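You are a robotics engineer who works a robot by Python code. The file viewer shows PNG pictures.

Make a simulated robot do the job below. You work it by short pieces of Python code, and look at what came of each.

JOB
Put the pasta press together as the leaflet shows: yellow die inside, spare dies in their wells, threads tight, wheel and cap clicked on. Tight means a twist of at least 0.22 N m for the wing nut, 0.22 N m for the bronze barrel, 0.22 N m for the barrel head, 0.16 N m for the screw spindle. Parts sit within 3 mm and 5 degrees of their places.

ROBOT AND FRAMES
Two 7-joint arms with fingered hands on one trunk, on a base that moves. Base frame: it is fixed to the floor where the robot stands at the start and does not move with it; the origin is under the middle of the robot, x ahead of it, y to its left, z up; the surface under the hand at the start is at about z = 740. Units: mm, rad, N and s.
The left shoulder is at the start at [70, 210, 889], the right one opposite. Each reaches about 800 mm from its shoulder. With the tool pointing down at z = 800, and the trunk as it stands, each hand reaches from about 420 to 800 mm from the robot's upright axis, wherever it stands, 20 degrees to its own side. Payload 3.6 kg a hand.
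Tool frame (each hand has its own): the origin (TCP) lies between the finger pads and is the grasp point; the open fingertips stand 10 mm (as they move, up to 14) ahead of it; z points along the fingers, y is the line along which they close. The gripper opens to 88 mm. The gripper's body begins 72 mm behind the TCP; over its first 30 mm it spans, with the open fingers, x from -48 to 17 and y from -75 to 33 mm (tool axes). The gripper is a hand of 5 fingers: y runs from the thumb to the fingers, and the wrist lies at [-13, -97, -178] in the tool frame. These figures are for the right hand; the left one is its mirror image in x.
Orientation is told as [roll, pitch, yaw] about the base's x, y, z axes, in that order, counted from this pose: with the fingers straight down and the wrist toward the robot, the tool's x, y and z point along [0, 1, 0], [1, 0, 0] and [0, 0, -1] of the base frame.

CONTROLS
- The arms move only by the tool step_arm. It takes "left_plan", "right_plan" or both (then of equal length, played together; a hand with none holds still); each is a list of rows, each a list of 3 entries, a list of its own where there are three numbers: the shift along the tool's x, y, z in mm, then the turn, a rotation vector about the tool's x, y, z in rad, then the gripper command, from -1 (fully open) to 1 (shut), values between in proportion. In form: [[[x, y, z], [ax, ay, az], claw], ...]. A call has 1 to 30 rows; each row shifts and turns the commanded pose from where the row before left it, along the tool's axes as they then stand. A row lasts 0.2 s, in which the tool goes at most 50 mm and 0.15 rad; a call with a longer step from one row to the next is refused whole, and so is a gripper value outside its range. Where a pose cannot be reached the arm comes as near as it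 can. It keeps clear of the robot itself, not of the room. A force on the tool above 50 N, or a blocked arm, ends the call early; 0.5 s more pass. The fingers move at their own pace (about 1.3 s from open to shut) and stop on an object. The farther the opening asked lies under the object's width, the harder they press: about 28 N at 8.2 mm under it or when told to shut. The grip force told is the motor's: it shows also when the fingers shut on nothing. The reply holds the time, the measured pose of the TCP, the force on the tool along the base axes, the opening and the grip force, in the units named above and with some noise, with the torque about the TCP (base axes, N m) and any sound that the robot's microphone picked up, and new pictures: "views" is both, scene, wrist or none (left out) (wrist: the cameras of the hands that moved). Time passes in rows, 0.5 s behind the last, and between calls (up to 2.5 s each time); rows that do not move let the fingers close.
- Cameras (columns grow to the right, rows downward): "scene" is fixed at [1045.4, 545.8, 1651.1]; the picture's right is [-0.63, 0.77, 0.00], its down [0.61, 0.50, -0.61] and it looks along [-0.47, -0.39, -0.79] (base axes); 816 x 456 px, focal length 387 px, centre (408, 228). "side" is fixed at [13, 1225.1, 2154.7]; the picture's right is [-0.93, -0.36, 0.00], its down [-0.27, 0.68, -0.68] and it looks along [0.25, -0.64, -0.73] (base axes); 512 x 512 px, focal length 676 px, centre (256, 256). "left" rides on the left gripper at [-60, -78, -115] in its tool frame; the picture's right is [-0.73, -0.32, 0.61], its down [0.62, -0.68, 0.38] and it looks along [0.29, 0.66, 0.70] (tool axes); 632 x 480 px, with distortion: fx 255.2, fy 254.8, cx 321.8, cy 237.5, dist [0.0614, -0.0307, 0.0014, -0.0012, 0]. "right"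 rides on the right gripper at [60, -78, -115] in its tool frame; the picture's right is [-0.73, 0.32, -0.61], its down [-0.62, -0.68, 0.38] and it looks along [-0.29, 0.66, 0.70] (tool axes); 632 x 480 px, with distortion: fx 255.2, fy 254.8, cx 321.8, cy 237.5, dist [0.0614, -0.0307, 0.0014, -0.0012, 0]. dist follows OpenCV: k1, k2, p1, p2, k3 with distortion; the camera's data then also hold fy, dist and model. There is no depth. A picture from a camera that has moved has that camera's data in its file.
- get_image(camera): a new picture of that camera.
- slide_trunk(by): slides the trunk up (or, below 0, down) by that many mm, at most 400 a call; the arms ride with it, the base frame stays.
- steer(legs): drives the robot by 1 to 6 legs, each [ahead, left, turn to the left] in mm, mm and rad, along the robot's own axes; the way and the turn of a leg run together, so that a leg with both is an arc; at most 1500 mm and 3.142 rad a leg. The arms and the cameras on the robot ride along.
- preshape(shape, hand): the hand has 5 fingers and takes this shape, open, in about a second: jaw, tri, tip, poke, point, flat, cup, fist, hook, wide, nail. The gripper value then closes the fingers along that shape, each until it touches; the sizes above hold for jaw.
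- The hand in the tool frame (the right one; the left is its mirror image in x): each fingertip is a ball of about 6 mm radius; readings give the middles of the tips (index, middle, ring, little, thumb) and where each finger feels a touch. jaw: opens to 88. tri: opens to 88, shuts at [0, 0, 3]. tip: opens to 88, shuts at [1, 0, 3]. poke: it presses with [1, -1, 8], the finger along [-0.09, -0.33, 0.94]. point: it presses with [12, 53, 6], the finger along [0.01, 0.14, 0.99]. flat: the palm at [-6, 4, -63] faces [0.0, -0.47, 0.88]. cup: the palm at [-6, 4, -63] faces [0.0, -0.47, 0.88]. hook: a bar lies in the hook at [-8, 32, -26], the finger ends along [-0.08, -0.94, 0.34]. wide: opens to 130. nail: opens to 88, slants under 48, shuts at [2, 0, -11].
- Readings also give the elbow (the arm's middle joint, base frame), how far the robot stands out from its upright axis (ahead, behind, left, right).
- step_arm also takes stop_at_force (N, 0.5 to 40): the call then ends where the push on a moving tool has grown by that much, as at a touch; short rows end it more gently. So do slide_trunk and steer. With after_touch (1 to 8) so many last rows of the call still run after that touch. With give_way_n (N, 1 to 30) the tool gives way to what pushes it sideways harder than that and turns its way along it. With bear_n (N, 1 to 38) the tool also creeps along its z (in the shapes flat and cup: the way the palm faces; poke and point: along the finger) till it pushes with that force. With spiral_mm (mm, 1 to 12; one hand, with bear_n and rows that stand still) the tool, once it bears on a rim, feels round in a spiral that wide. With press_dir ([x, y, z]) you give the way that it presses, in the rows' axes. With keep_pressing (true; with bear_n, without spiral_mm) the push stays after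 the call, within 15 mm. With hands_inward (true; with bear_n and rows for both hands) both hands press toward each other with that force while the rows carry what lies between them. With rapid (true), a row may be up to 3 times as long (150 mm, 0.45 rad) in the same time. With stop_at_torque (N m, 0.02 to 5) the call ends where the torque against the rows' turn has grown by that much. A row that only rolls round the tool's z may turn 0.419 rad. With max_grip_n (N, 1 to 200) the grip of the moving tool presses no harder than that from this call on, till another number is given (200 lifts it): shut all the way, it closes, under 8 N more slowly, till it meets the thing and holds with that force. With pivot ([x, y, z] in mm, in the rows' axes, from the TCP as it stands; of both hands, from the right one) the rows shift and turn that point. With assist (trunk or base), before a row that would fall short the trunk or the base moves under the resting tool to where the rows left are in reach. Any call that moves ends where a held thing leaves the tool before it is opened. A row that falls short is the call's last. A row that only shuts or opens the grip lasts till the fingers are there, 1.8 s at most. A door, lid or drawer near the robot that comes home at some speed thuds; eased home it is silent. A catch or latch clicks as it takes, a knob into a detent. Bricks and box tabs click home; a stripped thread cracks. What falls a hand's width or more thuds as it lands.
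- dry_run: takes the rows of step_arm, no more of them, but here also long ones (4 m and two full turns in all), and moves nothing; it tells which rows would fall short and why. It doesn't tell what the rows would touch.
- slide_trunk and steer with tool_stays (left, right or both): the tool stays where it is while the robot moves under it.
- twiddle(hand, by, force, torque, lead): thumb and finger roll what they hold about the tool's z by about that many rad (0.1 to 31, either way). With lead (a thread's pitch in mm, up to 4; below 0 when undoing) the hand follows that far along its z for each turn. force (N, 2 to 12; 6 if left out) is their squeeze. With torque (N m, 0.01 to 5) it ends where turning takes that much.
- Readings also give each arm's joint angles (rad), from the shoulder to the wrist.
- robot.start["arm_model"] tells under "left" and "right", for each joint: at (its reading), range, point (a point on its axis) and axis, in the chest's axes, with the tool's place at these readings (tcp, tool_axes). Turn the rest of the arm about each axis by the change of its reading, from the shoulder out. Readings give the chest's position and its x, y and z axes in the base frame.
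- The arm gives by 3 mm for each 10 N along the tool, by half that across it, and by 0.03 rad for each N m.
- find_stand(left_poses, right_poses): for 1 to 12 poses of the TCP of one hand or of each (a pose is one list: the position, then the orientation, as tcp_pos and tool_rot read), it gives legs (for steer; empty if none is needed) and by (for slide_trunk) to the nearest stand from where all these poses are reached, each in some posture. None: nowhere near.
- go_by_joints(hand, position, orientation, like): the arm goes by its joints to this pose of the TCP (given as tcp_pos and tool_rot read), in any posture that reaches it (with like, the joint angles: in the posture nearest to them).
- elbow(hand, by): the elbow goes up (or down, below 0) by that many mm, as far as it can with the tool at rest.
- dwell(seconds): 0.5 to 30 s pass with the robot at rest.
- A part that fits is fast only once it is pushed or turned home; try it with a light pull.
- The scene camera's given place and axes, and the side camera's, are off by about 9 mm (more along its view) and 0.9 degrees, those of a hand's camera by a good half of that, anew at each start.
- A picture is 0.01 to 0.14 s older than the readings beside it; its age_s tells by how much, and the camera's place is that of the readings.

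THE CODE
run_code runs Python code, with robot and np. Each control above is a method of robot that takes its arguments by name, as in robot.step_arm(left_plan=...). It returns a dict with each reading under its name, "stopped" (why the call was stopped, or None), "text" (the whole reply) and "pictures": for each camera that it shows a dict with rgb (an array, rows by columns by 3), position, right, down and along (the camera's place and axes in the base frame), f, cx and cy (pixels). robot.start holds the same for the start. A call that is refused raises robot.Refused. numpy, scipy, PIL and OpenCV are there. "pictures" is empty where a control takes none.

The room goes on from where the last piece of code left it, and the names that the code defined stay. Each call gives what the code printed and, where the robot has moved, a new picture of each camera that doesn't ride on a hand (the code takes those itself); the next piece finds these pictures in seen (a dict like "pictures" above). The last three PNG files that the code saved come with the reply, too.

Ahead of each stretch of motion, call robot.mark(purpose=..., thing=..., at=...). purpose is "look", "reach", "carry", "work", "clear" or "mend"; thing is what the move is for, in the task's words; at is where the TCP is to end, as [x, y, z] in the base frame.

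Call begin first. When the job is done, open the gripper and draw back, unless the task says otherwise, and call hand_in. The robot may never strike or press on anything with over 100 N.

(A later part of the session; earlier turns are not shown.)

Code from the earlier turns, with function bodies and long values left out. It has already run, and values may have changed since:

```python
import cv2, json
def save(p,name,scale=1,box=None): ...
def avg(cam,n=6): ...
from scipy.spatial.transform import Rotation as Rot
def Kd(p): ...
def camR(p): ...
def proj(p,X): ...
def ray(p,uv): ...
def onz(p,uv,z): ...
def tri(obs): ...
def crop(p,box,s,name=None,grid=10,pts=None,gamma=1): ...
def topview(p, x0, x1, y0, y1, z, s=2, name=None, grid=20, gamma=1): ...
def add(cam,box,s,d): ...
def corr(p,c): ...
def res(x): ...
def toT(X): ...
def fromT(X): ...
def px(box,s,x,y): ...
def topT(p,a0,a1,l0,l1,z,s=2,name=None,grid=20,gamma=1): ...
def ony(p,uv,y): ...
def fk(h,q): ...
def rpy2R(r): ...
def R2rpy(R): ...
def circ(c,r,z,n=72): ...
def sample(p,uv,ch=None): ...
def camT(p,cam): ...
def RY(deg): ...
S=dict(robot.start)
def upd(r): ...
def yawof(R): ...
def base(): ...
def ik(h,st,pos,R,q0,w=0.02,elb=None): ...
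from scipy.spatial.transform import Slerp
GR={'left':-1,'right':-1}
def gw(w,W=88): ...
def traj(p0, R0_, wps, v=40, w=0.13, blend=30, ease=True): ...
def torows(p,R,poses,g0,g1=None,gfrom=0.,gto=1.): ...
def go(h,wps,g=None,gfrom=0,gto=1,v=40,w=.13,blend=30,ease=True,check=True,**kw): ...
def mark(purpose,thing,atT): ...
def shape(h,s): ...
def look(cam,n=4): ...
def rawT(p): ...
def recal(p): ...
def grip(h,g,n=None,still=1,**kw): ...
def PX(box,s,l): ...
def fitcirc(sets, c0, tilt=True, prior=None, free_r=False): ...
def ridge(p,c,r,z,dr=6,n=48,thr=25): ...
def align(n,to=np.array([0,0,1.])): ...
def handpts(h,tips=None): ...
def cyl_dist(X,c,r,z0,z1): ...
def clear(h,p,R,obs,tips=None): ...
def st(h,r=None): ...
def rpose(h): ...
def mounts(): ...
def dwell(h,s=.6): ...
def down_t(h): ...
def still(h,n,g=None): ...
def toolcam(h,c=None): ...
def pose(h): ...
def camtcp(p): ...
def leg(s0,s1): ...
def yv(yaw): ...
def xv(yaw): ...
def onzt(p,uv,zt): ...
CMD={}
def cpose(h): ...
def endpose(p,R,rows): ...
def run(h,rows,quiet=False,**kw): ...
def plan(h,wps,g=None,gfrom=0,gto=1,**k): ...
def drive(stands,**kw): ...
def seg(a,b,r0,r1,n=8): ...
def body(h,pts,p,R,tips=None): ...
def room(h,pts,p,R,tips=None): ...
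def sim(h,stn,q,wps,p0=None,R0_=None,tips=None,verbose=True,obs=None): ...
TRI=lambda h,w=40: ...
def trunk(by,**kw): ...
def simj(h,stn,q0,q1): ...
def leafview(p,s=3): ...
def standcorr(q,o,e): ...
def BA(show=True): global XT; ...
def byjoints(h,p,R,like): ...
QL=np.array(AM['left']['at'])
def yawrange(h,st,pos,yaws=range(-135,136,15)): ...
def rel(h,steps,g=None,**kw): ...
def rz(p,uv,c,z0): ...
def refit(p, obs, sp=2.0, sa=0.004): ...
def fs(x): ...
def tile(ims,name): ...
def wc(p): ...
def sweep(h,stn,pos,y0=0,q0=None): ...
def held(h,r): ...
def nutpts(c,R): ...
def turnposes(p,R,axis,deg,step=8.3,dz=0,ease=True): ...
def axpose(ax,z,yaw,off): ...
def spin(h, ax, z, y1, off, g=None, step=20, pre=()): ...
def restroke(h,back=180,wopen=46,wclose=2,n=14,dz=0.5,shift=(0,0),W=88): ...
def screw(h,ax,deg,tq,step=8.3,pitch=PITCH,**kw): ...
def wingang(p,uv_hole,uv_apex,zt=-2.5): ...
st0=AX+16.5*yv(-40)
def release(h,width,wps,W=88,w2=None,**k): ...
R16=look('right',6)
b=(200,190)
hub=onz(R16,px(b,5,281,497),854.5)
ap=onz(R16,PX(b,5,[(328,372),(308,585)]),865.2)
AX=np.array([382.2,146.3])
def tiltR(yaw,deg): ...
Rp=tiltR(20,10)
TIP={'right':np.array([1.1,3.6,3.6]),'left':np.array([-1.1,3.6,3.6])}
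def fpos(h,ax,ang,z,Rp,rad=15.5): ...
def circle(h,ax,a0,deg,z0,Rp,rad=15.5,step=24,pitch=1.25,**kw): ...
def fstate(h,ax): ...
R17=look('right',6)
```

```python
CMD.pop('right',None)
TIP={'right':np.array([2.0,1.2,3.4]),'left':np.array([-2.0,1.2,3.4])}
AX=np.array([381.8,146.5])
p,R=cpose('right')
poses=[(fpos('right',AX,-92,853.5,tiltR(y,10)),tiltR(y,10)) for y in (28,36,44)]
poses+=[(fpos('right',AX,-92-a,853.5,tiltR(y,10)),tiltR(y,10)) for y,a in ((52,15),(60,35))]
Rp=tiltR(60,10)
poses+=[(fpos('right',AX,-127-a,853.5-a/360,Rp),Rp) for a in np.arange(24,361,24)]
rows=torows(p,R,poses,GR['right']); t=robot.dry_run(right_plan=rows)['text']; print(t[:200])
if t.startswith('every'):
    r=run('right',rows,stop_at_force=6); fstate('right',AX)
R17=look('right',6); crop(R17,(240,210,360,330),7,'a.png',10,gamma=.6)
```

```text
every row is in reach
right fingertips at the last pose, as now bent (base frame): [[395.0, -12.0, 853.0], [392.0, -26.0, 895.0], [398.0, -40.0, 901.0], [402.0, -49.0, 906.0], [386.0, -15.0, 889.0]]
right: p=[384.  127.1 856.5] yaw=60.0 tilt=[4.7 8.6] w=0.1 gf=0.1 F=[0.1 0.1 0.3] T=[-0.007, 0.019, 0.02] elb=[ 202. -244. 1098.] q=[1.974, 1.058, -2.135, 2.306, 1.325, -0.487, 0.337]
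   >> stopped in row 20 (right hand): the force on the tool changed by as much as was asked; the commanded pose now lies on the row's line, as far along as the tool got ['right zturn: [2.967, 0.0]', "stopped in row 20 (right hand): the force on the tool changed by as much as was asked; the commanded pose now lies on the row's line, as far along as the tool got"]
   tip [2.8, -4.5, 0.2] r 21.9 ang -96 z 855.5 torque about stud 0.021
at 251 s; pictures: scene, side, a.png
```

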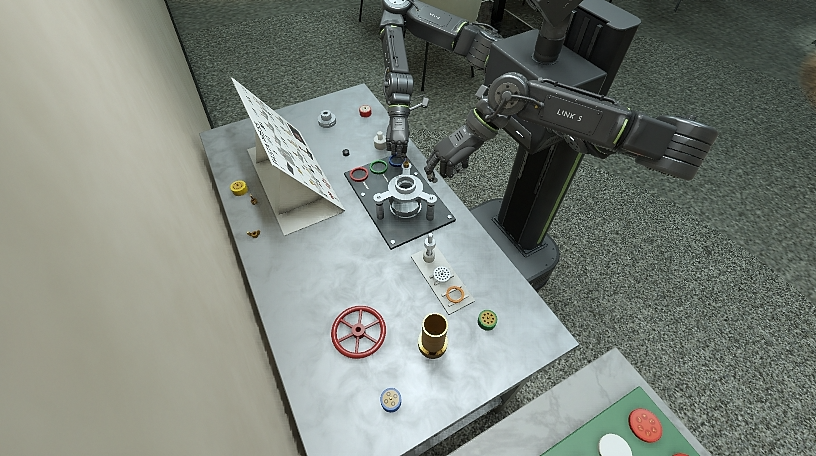

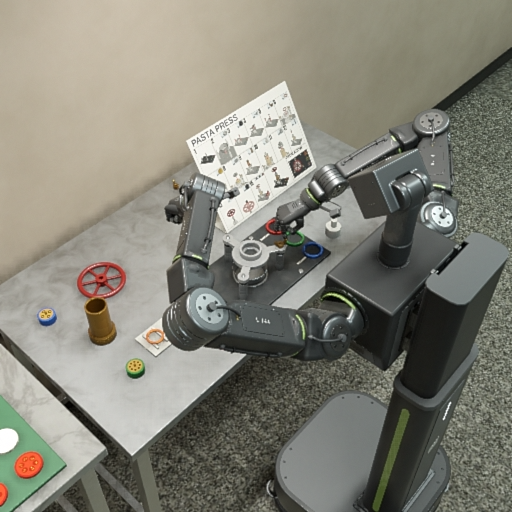

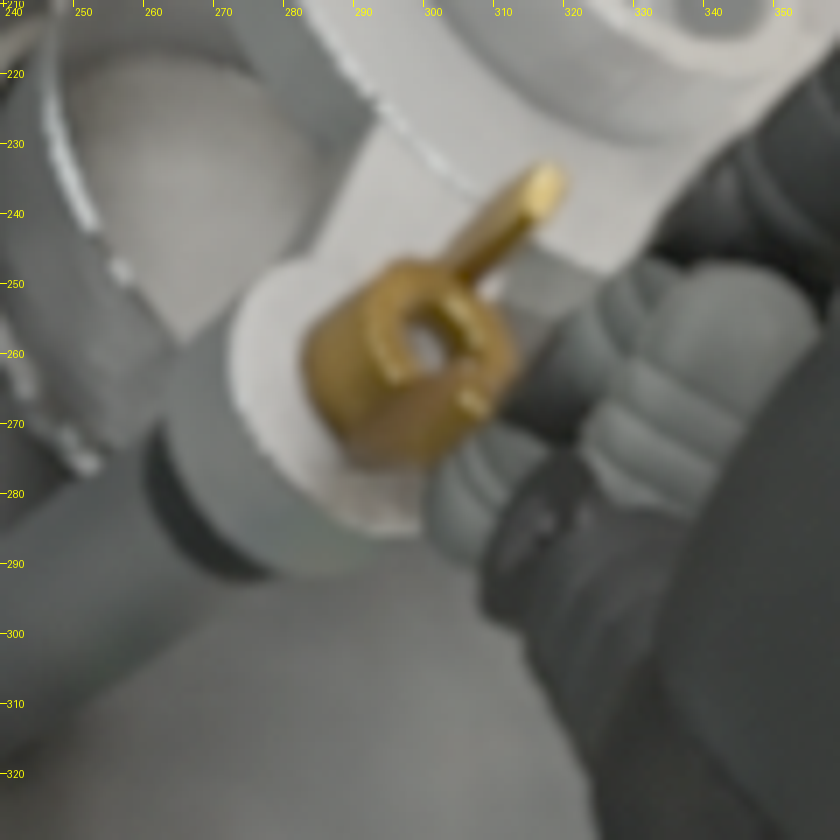

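```python
b=(240,210)
hub=onz(R17,px(b,7,440,335),854); ap=onz(R17,PX(b,7,[(541,190),(472,402)]),864.7); print(hub,np.degrees(np.arctan2(*(ap[0]-ap[1])[1::-1])))
def fingerR(h,yaw):
    f=np.array([-.09 if h=='right' else .09,-.33,.94]); f/=np.linalg.norm(f)
    R=RY(yaw); return align(R@f,np.array([0,0,-1.]))@R
Rp=fingerR('right',70); p,R=cpose('right')
sl=Slerp([0,1],Rot.from_matrix([R,Rp]))
poses=[(fpos('right',AX,-88,853,sl(f).as_matrix(),15.5),sl(f).as_matrix()) for f in (.33,.67,1)]
poses+=[(fpos('right',AX,-88-a,853,Rp,14.5),Rp) for a in (20,40,60,80,100)]
rows=torows(p,R,poses,GR['right']); t=robot.dry_run(right_plan=rows)['text']; print(t[:100])
ims=[]
if t.startswith('every'):
    r=run('right',rows,stop_at_force=10); fstate('right',AX); ims.append(crop(look('right',3),(260,215,370,335),4,None,10,gamma=.6))
    a0=-188
    for k in range(2):
        if r['stopped']: break
        r=circle('right',AX,a0,100,853,Rp,rad=14.5,step=20,stop_at_force=10); a0-=100
        ims.append(crop(look('right',3),(260,215,370,335),4,None,10,gamma=.6))
    tile(ims,'a.png')
```

```text
[381.69 144.68 854.  ] 62.265014454504175
every row is in reach
right fingertips at the last pose, as now bent (base frame): [[391.0, 0.0, 853
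right: p=[368.1 144.3 855.1] yaw=69.2 tilt=[ 1.6 19.8] w=0.1 gf=0.0 F=[ 0.3 -3.2  1. ] T=[-0.03, -0.033, 0.02] elb=[ 198. -248. 1071.] q=[1.822, 1.108, -2.059, 2.246, 1.902, -0.335, -0.37]
   >> None ['right_touch: [[5.4, 2.8, 2.2], -, -, -, -]', 'right zturn: [0.0, -2.967]']
   tip [2.2, -3.3, -0.1] r 17.4 ang -165 z 854.3 torque about stud 0.065
right: p=[370.7 150.4 855.3] yaw=69.2 tilt=[ 1.5 19.9] w=0.1 gf=0.1 F=[-4.6 -8.8  2.3] T=[0.015, 0.017, -0.03] elb=[ 203. -244. 1069.] q=[1.815, 1.08, -2.053, 2.232, 1.887, -0.328, -0.339]
   >> stopped in row 5 (right hand): the force on the tool changed by as much as was asked; the commanded pose now lies on the row's line, as far along as the tool got ['right_touch: [[-1.7, 2.0, 1.2], -, -, -, -]', 'right zturn: [0.0, -2.967]', "stopped in row 5 (right hand): the force on the tool changed by as much as was asked; the commanded pose now lies on the row's line, as far along as the tool got"]
   tip [3.0, -3.5, 0.7] r 15.2 ang 173 z 853.8 torque about stud 0.086
at 254 s; pictures: scene, side, a.png
```

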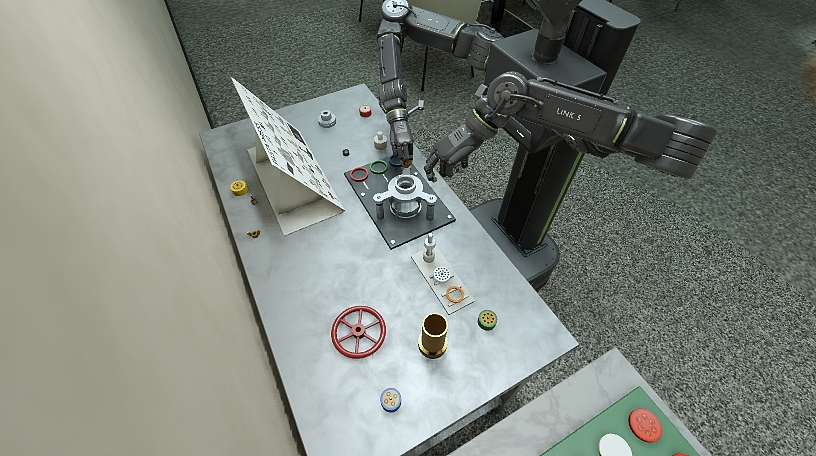

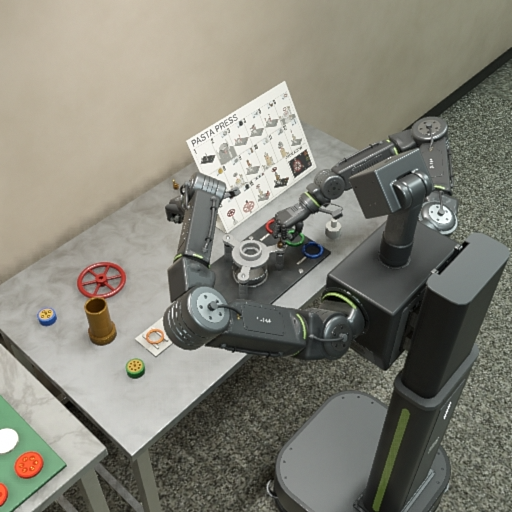

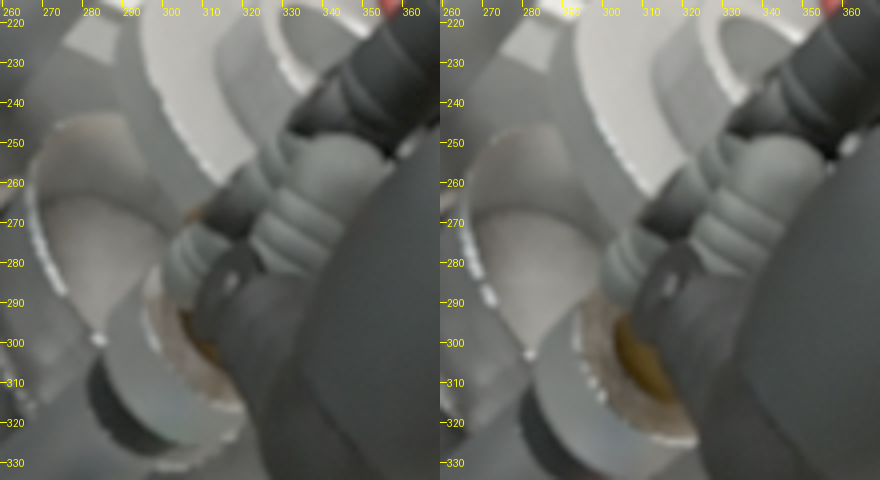

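```python
def meanF(h,r):
    l=[x for x in r['text'].split('\n') if x.startswith(h+'_mean force')]
    return toT(json.loads(l[0].split(':')[1])) if l else toT(S[h+'_wrist_force'])
def touch(h,r,i=0):
    l=[x for x in r['text'].split('\n') if x.startswith(h+'_touch')]
    if not l: return None
    t=json.loads(l[0].split(':',1)[1].replace(' -,',' null,').replace('[-,','[null,').replace(' -]',' null]')); return t[i]
def nutstate(h,ax,r):
    p,R=pose(h); F=meanF(h,r); T=toT(S[h+'_ft_torque']); t=p+R@np.array(S[h+'_fingertips'][0]); d=t[:2]-ax; ang=np.degrees(np.arctan2(d[1],d[0]))
    cr=lambda a,b:a[0]*b[1]-a[1]*b[0]
    tq=T[2]+cr(p[:2]-ax,F)/1000; tc=touch(h,r); tq2=cr((p+R@tc)[:2]-ax,F)/1000 if tc else 0
    print('tcp',p.round(1),'tip',S[h+'_fingertips'][0],'touch',tc,'r %.1f ang %.0f'%(np.linalg.norm(d),ang),'F',F.round(1),'torque %.3f / %.3f'%(tq,tq2),r['stopped'] or '')
    return tq,tq2,ang,np.linalg.norm(d),F
ang=173;rad=15.2
for k in range(6):
    p,R=cpose('right'); d=2.0*yv(ang-90)+.3*(14.5-rad)*yv(ang)
    r=run('right',torows(p,R,[(p+np.r_[d,0],R)],GR['right'])+still('right',2),quiet=True)
    tq,tq2,ang,rad,F=nutstate('right',AX,r)
    if (tq+tq2)/2>.27 or np.linalg.norm(F)>28 or r['stopped']: break
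```

```text
tcp [371.  151.  856.1] tip [3.0, -3.5, 0.7] touch [-1.6, 1.7, 0.9] r 15.0 ang 170 F [ -5.7 -11.4   2. ] torque 0.149 / 0.132 
tcp [371.3 152.3 854.9] tip [3.0, -3.5, 0.7] touch [-1.0, 1.0, 1.3] r 15.1 ang 165 F [ -5.3 -13.8   1.9] torque 0.167 / 0.164 
tcp [371.1 154.2 855.1] tip [2.8, -5.5, 0.8] touch [-1.8, 0.8, 1.5] r 15.7 ang 165 F [ -6.5 -14.3   2.1] torque 0.163 / 0.179 
tcp [372.  156.4 855.5] tip [3.8, -6.2, -0.1] touch [-1.5, -0.3, 0.5] r 16.5 ang 160 F [ -7.6 -14.    2. ] torque 0.184 / 0.191 
tcp [373.4 158.5 856.1] tip [2.8, -6.5, 0.4] touch [0.0, 0.4, -3.1] r 15.1 ang 151 F [ -9.7 -14.5   2.4] torque 0.209 / 0.231 
tcp [372.5 158.8 854.9] tip [2.6, -5.2, 0.5] touch [-1.4, 1.1, 0.4] r 16.1 ang 147 F [-13.3 -15.4   1.9] torque 0.308 / 0.290
at 260 s; pictures: scene, side
```

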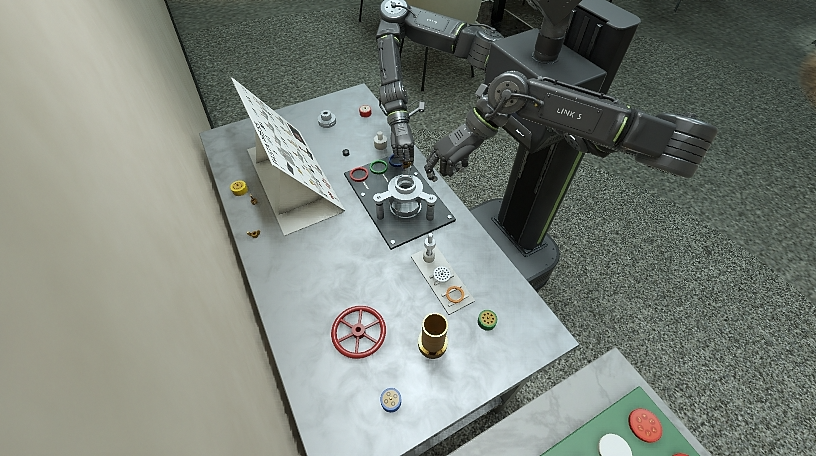

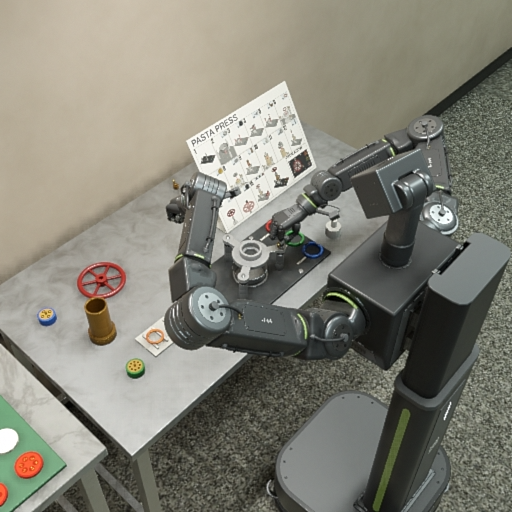

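```python
mark('clear','wing nut',[420,-60,1050])
p,R=cpose('right'); d=-7*yv(ang-90)+2*yv(ang)
r=go('right',[(p+np.r_[d,0],R),(p+np.r_[d,45],R)],v=10,blend=3)
R18=look('right',6); crop(R18,(220,220,340,340),7,'a.png',10,gamma=.6)
r=go('right',[([390,60,980],30),([420,-60,1050],0)])
def prep(h,stn,pos,yaw,q0=None):
    q,e,pts,m=ik(h,stn,pos,RY(yaw),QL if q0 is None else q0); return round(e,1),m.min().round(2),pts[3].round(0),room(h,pts,np.array(pos,float),RY(yaw),TRI(h)).round(0)
for stn in [(180,90,-10,1047),(200,120,-10,1047),(200,200,-20,1047),(180,250,-30,1047),(200,120,-10,1000)]:
    print(stn,[prep('left',stn,[858.8,103.5,z],-78) for z in (750,850)])
```

```text
right: p=[372.2 158.  899.7] yaw=69.2 tilt=[ 1.6 19.9] w=0.1 gf=0.0 F=[ 0.1 -0.3  0.4] T=[0.002, -0.032, 0.01] elb=[ 204. -240. 1091.] q=[1.92, 1.073, -2.012, 2.253, 1.93, -0.396, -0.26]
   >> None ['right zturn: [0.0, -2.618]']
right: p=[ 419.9  -58.5 1051.4] yaw=0.1 tilt=[-0.2 -0.1] w=0.1 gf=0.0 F=[ 0.6 -0.6 -0.7] T=[-0.026, -0.043, 0.01] elb=[ 115. -264. 1159.] q=[2.651, 1.204, -2.152, 2.084, 1.611, -1.36, 0.846]
   >> None ['right zturn: [0.698, -1.571]']
(180, 90, -10, 1047) [(np.float64(0.0), np.float64(0.43), array([588., 314., 988.]), array([65., 60., 19., 37.])), (np.float64(0.0), np.float64(0.33), array([ 591.,  334., 1042.]), array([39., 59., 19., 37.]))]
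(200, 120, -10, 1047) [(np.float64(0.0), np.float64(0.51), array([608., 351., 991.]), array([65., 71., 19., 37.])), (np.float64(0.0), np.float64(0.4), array([ 610.,  367., 1046.]), array([39., 68., 19., 37.]))]
(200, 200, -20, 1047) [(np.float64(0.0), np.float64(0.63), array([ 643.,  394., 1000.]), array([65., 85., 19., 37.])), (np.float64(0.0), np.float64(0.5), array([ 645.,  407., 1054.]), array([39., 75., 19., 37.]))]
(180, 250, -30, 1047) [(np.float64(0.0), np.float64(0.66), array([ 652.,  402., 1004.]), array([65., 87., 19., 37.])), (np.float64(0.0), np.float64(0.53), array([ 654.,  416., 1058.]), array([39., 77., 19., 37.]))]
(200, 120, -10, 1000) [(np.float64(0.0), np.float64(0.47), array([610., 361., 971.]), array([65., 76., 19., 37.])), (np.float64(0.0), np.float64(0.33), array([ 610.,  367., 1022.]), array([39., 67., 19., 37.]))]
at 264 s; pictures: scene, side, a.png
```

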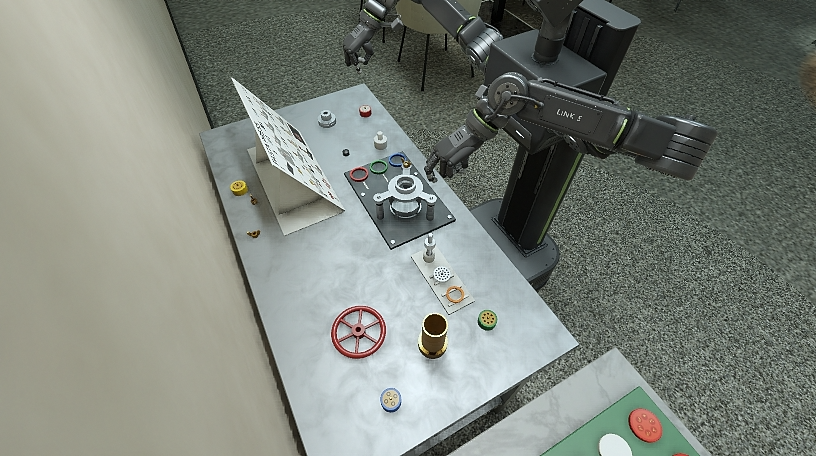

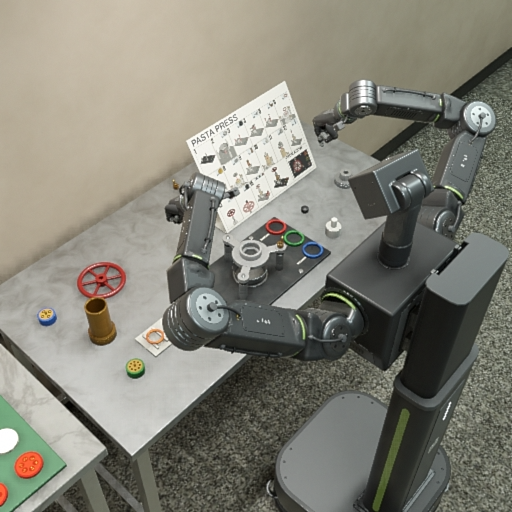

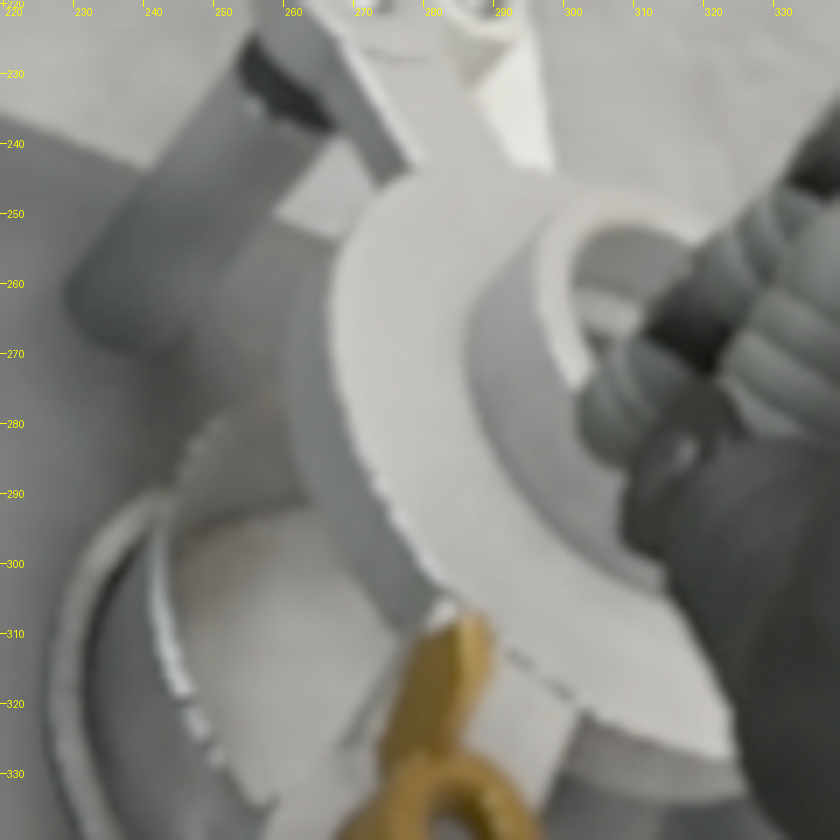

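```python
import inspect
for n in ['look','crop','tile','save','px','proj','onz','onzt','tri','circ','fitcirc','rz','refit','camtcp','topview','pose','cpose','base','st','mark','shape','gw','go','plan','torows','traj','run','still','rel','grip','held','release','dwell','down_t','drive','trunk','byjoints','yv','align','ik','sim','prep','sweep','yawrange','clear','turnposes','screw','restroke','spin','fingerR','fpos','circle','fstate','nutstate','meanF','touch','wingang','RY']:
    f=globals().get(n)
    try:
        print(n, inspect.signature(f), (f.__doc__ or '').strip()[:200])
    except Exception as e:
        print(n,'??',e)
```

```text
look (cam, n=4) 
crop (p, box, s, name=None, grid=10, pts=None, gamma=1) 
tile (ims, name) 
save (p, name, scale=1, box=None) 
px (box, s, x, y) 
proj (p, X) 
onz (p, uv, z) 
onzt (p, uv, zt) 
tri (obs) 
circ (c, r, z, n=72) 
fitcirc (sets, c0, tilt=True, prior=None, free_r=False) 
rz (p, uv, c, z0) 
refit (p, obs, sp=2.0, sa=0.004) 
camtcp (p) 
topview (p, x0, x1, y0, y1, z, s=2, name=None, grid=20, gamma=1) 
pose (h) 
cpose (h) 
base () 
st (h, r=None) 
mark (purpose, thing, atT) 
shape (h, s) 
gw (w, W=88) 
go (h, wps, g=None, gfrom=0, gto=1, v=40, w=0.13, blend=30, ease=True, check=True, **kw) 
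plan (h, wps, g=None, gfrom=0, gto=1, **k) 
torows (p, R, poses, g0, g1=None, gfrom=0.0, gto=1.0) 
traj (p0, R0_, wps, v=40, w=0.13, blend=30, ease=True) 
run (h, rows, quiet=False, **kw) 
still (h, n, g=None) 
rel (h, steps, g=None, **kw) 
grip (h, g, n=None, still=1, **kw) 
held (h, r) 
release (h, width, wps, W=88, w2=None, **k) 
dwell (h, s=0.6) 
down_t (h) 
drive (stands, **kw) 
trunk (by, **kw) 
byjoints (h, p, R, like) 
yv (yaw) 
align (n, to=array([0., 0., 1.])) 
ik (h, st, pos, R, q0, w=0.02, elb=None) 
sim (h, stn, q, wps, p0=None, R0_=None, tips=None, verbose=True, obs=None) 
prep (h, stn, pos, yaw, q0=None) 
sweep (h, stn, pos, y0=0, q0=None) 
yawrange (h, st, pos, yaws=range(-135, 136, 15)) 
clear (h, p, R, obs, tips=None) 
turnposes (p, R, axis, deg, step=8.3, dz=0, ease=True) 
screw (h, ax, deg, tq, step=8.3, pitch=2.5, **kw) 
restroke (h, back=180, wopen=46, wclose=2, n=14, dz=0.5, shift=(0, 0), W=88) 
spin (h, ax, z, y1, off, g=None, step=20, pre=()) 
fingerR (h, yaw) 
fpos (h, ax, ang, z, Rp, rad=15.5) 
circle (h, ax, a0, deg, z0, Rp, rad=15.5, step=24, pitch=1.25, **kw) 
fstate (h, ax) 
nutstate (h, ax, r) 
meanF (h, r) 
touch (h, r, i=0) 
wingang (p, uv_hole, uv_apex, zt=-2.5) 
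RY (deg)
at 264 s; pictures: none, as the robot has not moved
```

```python
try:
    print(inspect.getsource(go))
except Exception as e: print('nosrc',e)
S=look('scene',4); D=look('side',4)
print(S.keys())
save(S,'s.png',2); save(D,'d.png',2)
print(base(), pose('left'), pose('right'))
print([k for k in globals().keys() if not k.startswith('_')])
```

```text
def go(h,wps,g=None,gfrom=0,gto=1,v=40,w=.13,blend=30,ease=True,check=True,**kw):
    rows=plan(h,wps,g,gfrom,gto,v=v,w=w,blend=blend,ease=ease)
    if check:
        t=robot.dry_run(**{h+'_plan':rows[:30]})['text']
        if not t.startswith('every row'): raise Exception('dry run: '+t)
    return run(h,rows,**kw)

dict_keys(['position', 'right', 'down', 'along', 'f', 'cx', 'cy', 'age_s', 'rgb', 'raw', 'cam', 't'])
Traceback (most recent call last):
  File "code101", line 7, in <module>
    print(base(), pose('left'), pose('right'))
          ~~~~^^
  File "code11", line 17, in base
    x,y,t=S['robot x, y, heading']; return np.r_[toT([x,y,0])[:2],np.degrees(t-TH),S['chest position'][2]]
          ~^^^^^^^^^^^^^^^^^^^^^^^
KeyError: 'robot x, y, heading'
at 264 s; pictures: s.png, d.png
```

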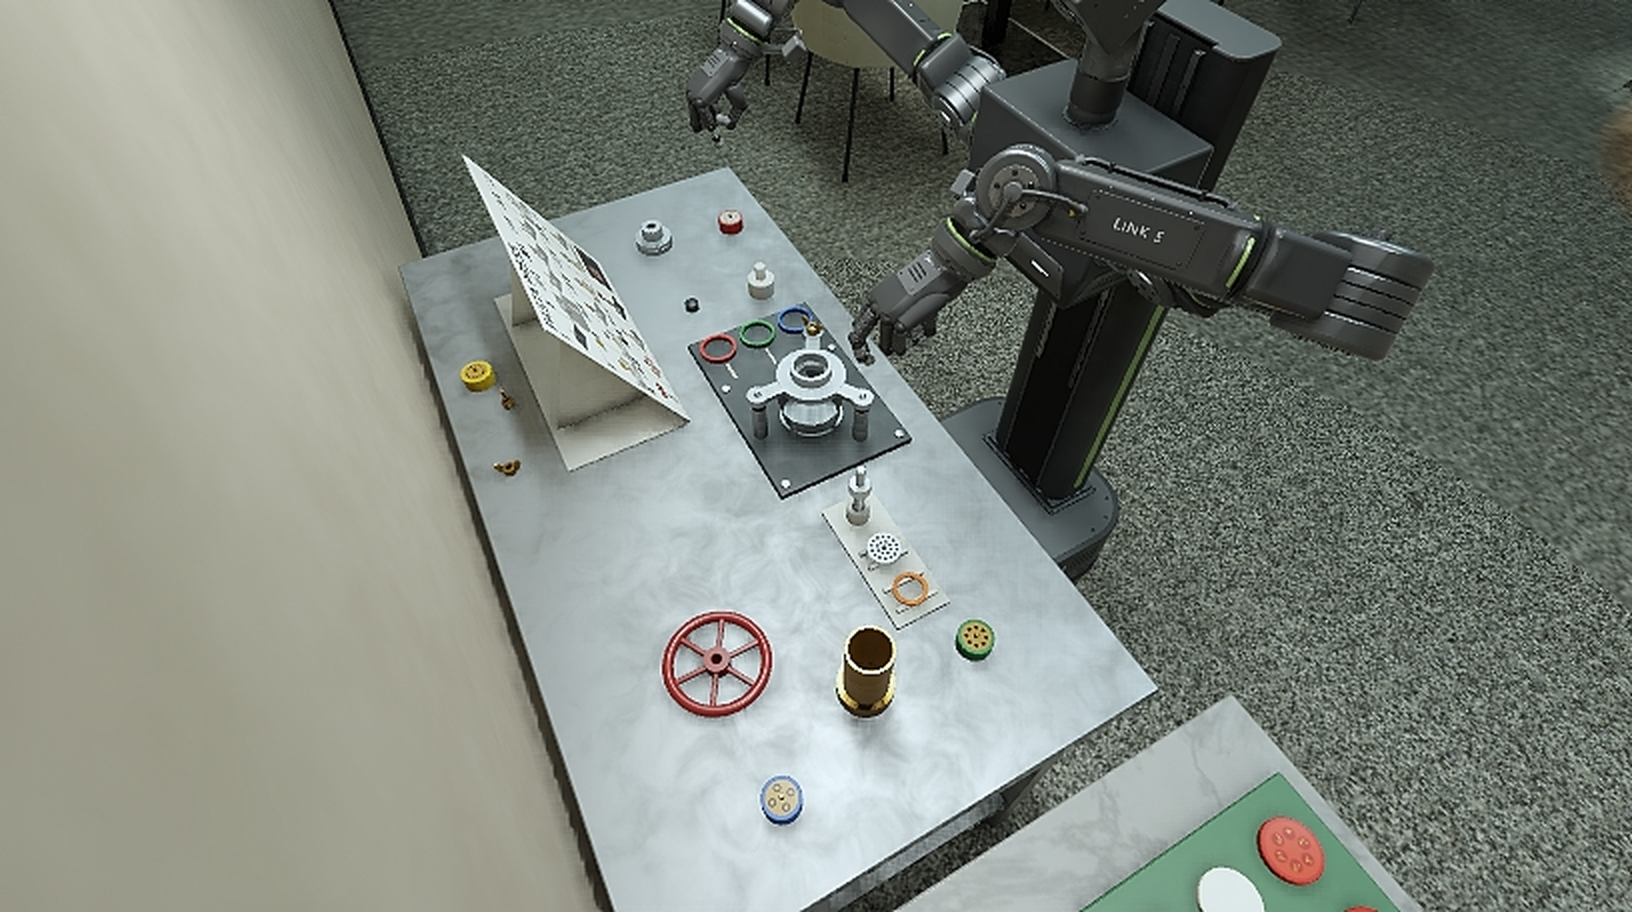

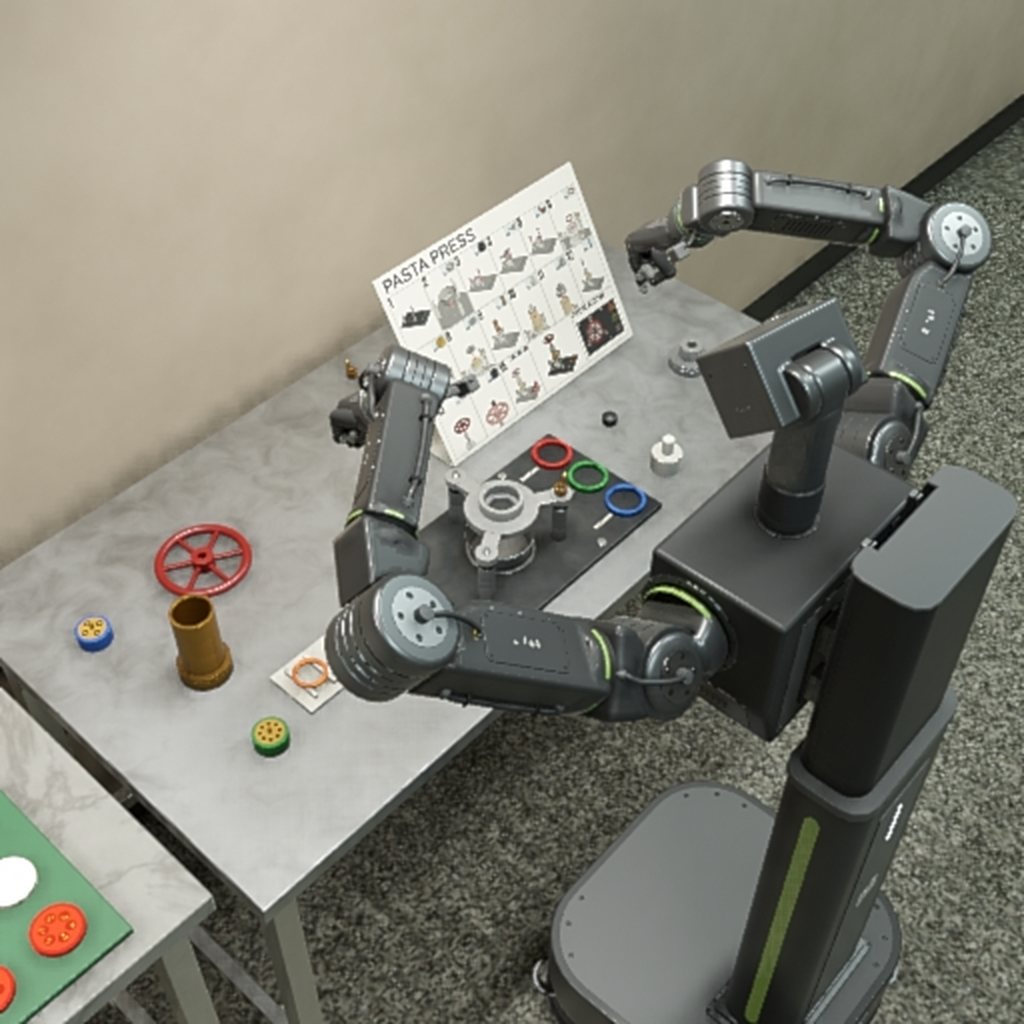

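```python
pS,pD=S,D
names=[k for k,v in list(globals().items()) if inspect.isfunction(v) and not k.startswith('_')]
r=robot.get_image(camera='left')
print([k for k in r.keys()])
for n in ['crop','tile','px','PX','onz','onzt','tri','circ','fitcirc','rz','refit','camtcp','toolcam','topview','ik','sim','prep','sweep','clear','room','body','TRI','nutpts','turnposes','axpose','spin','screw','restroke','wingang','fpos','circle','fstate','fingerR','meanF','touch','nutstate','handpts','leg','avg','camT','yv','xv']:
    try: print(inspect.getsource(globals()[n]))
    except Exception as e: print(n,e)
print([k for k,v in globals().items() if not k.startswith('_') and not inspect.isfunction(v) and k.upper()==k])
```

```text
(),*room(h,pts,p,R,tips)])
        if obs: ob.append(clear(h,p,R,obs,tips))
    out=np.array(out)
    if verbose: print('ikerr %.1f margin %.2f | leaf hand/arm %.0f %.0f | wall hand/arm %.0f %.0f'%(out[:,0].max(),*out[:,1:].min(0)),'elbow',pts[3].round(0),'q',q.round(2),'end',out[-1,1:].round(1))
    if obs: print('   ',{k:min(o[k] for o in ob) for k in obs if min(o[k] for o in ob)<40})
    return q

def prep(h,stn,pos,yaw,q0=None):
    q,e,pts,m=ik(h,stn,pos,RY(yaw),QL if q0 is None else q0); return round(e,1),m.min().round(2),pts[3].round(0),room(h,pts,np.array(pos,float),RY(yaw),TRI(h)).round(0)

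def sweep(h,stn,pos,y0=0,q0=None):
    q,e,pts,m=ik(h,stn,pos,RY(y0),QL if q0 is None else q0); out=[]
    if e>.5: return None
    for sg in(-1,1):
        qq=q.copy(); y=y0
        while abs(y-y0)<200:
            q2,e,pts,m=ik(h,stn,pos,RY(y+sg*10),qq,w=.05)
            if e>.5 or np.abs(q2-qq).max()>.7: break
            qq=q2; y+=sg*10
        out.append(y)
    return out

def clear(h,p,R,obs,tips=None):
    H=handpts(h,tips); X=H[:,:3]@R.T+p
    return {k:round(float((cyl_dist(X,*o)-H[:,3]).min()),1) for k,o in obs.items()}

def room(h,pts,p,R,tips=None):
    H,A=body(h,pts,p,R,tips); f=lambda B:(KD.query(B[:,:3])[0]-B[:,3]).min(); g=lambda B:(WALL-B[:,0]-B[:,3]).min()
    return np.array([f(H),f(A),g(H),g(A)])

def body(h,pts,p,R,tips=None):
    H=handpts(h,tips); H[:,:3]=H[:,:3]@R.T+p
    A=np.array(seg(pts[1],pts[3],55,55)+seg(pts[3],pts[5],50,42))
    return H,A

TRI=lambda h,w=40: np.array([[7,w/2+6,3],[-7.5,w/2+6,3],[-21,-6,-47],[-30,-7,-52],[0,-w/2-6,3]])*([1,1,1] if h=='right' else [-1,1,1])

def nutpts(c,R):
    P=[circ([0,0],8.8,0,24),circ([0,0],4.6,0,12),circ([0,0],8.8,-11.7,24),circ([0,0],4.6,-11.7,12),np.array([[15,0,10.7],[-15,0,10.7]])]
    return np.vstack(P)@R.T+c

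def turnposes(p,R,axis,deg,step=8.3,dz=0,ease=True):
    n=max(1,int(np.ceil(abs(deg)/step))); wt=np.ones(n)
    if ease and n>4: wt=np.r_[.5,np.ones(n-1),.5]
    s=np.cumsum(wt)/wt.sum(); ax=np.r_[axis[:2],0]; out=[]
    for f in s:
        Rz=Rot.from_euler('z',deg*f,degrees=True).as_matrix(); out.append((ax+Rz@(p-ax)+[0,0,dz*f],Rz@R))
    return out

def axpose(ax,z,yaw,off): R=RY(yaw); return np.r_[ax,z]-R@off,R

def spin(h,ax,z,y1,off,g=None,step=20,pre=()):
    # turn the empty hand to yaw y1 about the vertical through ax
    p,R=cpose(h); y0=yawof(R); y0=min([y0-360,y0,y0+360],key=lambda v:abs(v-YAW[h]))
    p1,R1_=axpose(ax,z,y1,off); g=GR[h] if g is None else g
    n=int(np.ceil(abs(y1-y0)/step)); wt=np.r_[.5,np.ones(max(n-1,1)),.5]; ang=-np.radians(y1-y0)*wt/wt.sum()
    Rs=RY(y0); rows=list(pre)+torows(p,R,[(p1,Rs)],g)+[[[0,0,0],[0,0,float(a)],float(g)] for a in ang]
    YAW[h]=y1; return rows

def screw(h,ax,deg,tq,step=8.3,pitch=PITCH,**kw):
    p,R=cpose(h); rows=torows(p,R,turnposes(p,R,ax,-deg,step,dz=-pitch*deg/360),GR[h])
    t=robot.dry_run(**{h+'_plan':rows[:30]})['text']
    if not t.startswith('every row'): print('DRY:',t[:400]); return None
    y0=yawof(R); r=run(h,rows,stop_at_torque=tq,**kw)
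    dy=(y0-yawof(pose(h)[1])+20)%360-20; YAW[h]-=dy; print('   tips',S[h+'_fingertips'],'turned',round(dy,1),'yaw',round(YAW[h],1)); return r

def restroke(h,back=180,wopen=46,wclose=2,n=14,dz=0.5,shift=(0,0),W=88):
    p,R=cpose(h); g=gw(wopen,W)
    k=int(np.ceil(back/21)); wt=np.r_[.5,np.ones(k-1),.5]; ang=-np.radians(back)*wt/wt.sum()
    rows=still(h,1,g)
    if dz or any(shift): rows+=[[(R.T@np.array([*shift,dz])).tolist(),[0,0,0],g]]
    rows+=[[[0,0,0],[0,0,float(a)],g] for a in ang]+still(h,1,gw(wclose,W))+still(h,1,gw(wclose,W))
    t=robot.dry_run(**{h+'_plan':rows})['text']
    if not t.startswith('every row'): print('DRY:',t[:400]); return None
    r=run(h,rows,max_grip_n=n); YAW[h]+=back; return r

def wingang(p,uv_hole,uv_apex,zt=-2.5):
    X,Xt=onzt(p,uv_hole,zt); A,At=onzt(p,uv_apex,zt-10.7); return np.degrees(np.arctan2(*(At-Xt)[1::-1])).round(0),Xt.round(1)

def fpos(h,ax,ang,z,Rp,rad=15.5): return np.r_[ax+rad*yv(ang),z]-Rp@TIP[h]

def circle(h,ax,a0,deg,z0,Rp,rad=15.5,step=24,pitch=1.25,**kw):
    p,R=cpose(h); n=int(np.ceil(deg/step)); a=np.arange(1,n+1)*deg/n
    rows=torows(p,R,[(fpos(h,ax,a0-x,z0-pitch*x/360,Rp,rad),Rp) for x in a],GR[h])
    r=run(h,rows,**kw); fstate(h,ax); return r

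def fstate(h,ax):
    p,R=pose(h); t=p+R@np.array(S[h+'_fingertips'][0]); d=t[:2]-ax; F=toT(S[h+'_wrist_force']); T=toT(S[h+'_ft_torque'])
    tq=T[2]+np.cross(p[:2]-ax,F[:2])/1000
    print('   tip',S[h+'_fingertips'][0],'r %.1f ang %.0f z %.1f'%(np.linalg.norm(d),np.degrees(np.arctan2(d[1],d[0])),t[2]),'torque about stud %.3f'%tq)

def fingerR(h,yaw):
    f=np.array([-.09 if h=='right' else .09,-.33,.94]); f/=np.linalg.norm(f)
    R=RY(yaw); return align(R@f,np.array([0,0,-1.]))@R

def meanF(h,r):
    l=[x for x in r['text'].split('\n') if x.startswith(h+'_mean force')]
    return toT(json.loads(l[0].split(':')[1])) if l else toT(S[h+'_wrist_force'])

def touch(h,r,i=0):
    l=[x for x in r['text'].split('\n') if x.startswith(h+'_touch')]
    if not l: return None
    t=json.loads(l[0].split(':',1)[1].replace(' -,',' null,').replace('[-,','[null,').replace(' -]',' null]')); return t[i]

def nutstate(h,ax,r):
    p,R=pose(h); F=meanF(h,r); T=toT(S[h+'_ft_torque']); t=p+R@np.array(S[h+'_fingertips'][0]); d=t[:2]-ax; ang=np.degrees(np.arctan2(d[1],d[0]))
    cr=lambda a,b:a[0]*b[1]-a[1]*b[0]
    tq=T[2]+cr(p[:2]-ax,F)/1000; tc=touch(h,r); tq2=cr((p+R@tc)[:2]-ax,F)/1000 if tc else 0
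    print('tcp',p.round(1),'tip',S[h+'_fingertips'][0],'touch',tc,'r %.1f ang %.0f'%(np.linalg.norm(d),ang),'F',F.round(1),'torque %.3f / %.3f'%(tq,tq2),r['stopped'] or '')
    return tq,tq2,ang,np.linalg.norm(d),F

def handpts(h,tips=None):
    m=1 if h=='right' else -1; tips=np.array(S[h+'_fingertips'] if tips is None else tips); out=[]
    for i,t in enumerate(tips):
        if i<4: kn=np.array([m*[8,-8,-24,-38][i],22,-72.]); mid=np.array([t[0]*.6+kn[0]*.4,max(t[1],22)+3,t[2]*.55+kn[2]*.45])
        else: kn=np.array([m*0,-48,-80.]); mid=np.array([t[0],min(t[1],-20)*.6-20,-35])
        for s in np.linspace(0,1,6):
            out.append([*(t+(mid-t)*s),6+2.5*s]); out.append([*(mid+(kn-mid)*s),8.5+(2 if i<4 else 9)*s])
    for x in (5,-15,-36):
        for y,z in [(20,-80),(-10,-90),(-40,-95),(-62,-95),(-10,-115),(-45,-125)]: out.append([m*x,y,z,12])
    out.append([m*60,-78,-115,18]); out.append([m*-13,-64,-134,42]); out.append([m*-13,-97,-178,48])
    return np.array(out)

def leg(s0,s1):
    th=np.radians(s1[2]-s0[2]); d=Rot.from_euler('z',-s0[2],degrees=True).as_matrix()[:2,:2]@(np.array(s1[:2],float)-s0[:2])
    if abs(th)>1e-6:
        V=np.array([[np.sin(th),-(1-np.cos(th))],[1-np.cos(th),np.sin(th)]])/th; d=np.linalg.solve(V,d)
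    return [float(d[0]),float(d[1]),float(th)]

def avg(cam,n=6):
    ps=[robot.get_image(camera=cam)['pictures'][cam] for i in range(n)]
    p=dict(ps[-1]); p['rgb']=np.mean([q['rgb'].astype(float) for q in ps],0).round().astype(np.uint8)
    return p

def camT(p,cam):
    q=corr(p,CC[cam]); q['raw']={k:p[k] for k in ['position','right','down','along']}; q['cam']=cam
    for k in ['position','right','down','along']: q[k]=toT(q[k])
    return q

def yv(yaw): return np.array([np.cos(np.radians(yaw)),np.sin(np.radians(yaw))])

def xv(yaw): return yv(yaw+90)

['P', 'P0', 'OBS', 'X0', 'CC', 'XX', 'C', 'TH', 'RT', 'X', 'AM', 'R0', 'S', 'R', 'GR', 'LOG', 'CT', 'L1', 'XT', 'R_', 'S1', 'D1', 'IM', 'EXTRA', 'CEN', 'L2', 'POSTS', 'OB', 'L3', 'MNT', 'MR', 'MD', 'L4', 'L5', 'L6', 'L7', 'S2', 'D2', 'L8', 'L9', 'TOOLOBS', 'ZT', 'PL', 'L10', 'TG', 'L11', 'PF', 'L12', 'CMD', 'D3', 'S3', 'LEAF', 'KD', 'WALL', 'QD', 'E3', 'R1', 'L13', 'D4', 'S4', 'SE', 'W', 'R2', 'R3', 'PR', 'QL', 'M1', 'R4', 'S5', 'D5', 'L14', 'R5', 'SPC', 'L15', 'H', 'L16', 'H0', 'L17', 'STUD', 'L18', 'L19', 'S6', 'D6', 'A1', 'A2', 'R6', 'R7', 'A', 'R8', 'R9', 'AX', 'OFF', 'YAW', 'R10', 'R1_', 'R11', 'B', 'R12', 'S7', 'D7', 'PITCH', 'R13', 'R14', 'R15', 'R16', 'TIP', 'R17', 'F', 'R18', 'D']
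at 264 s; pictures: none, as the robot has not moved
```

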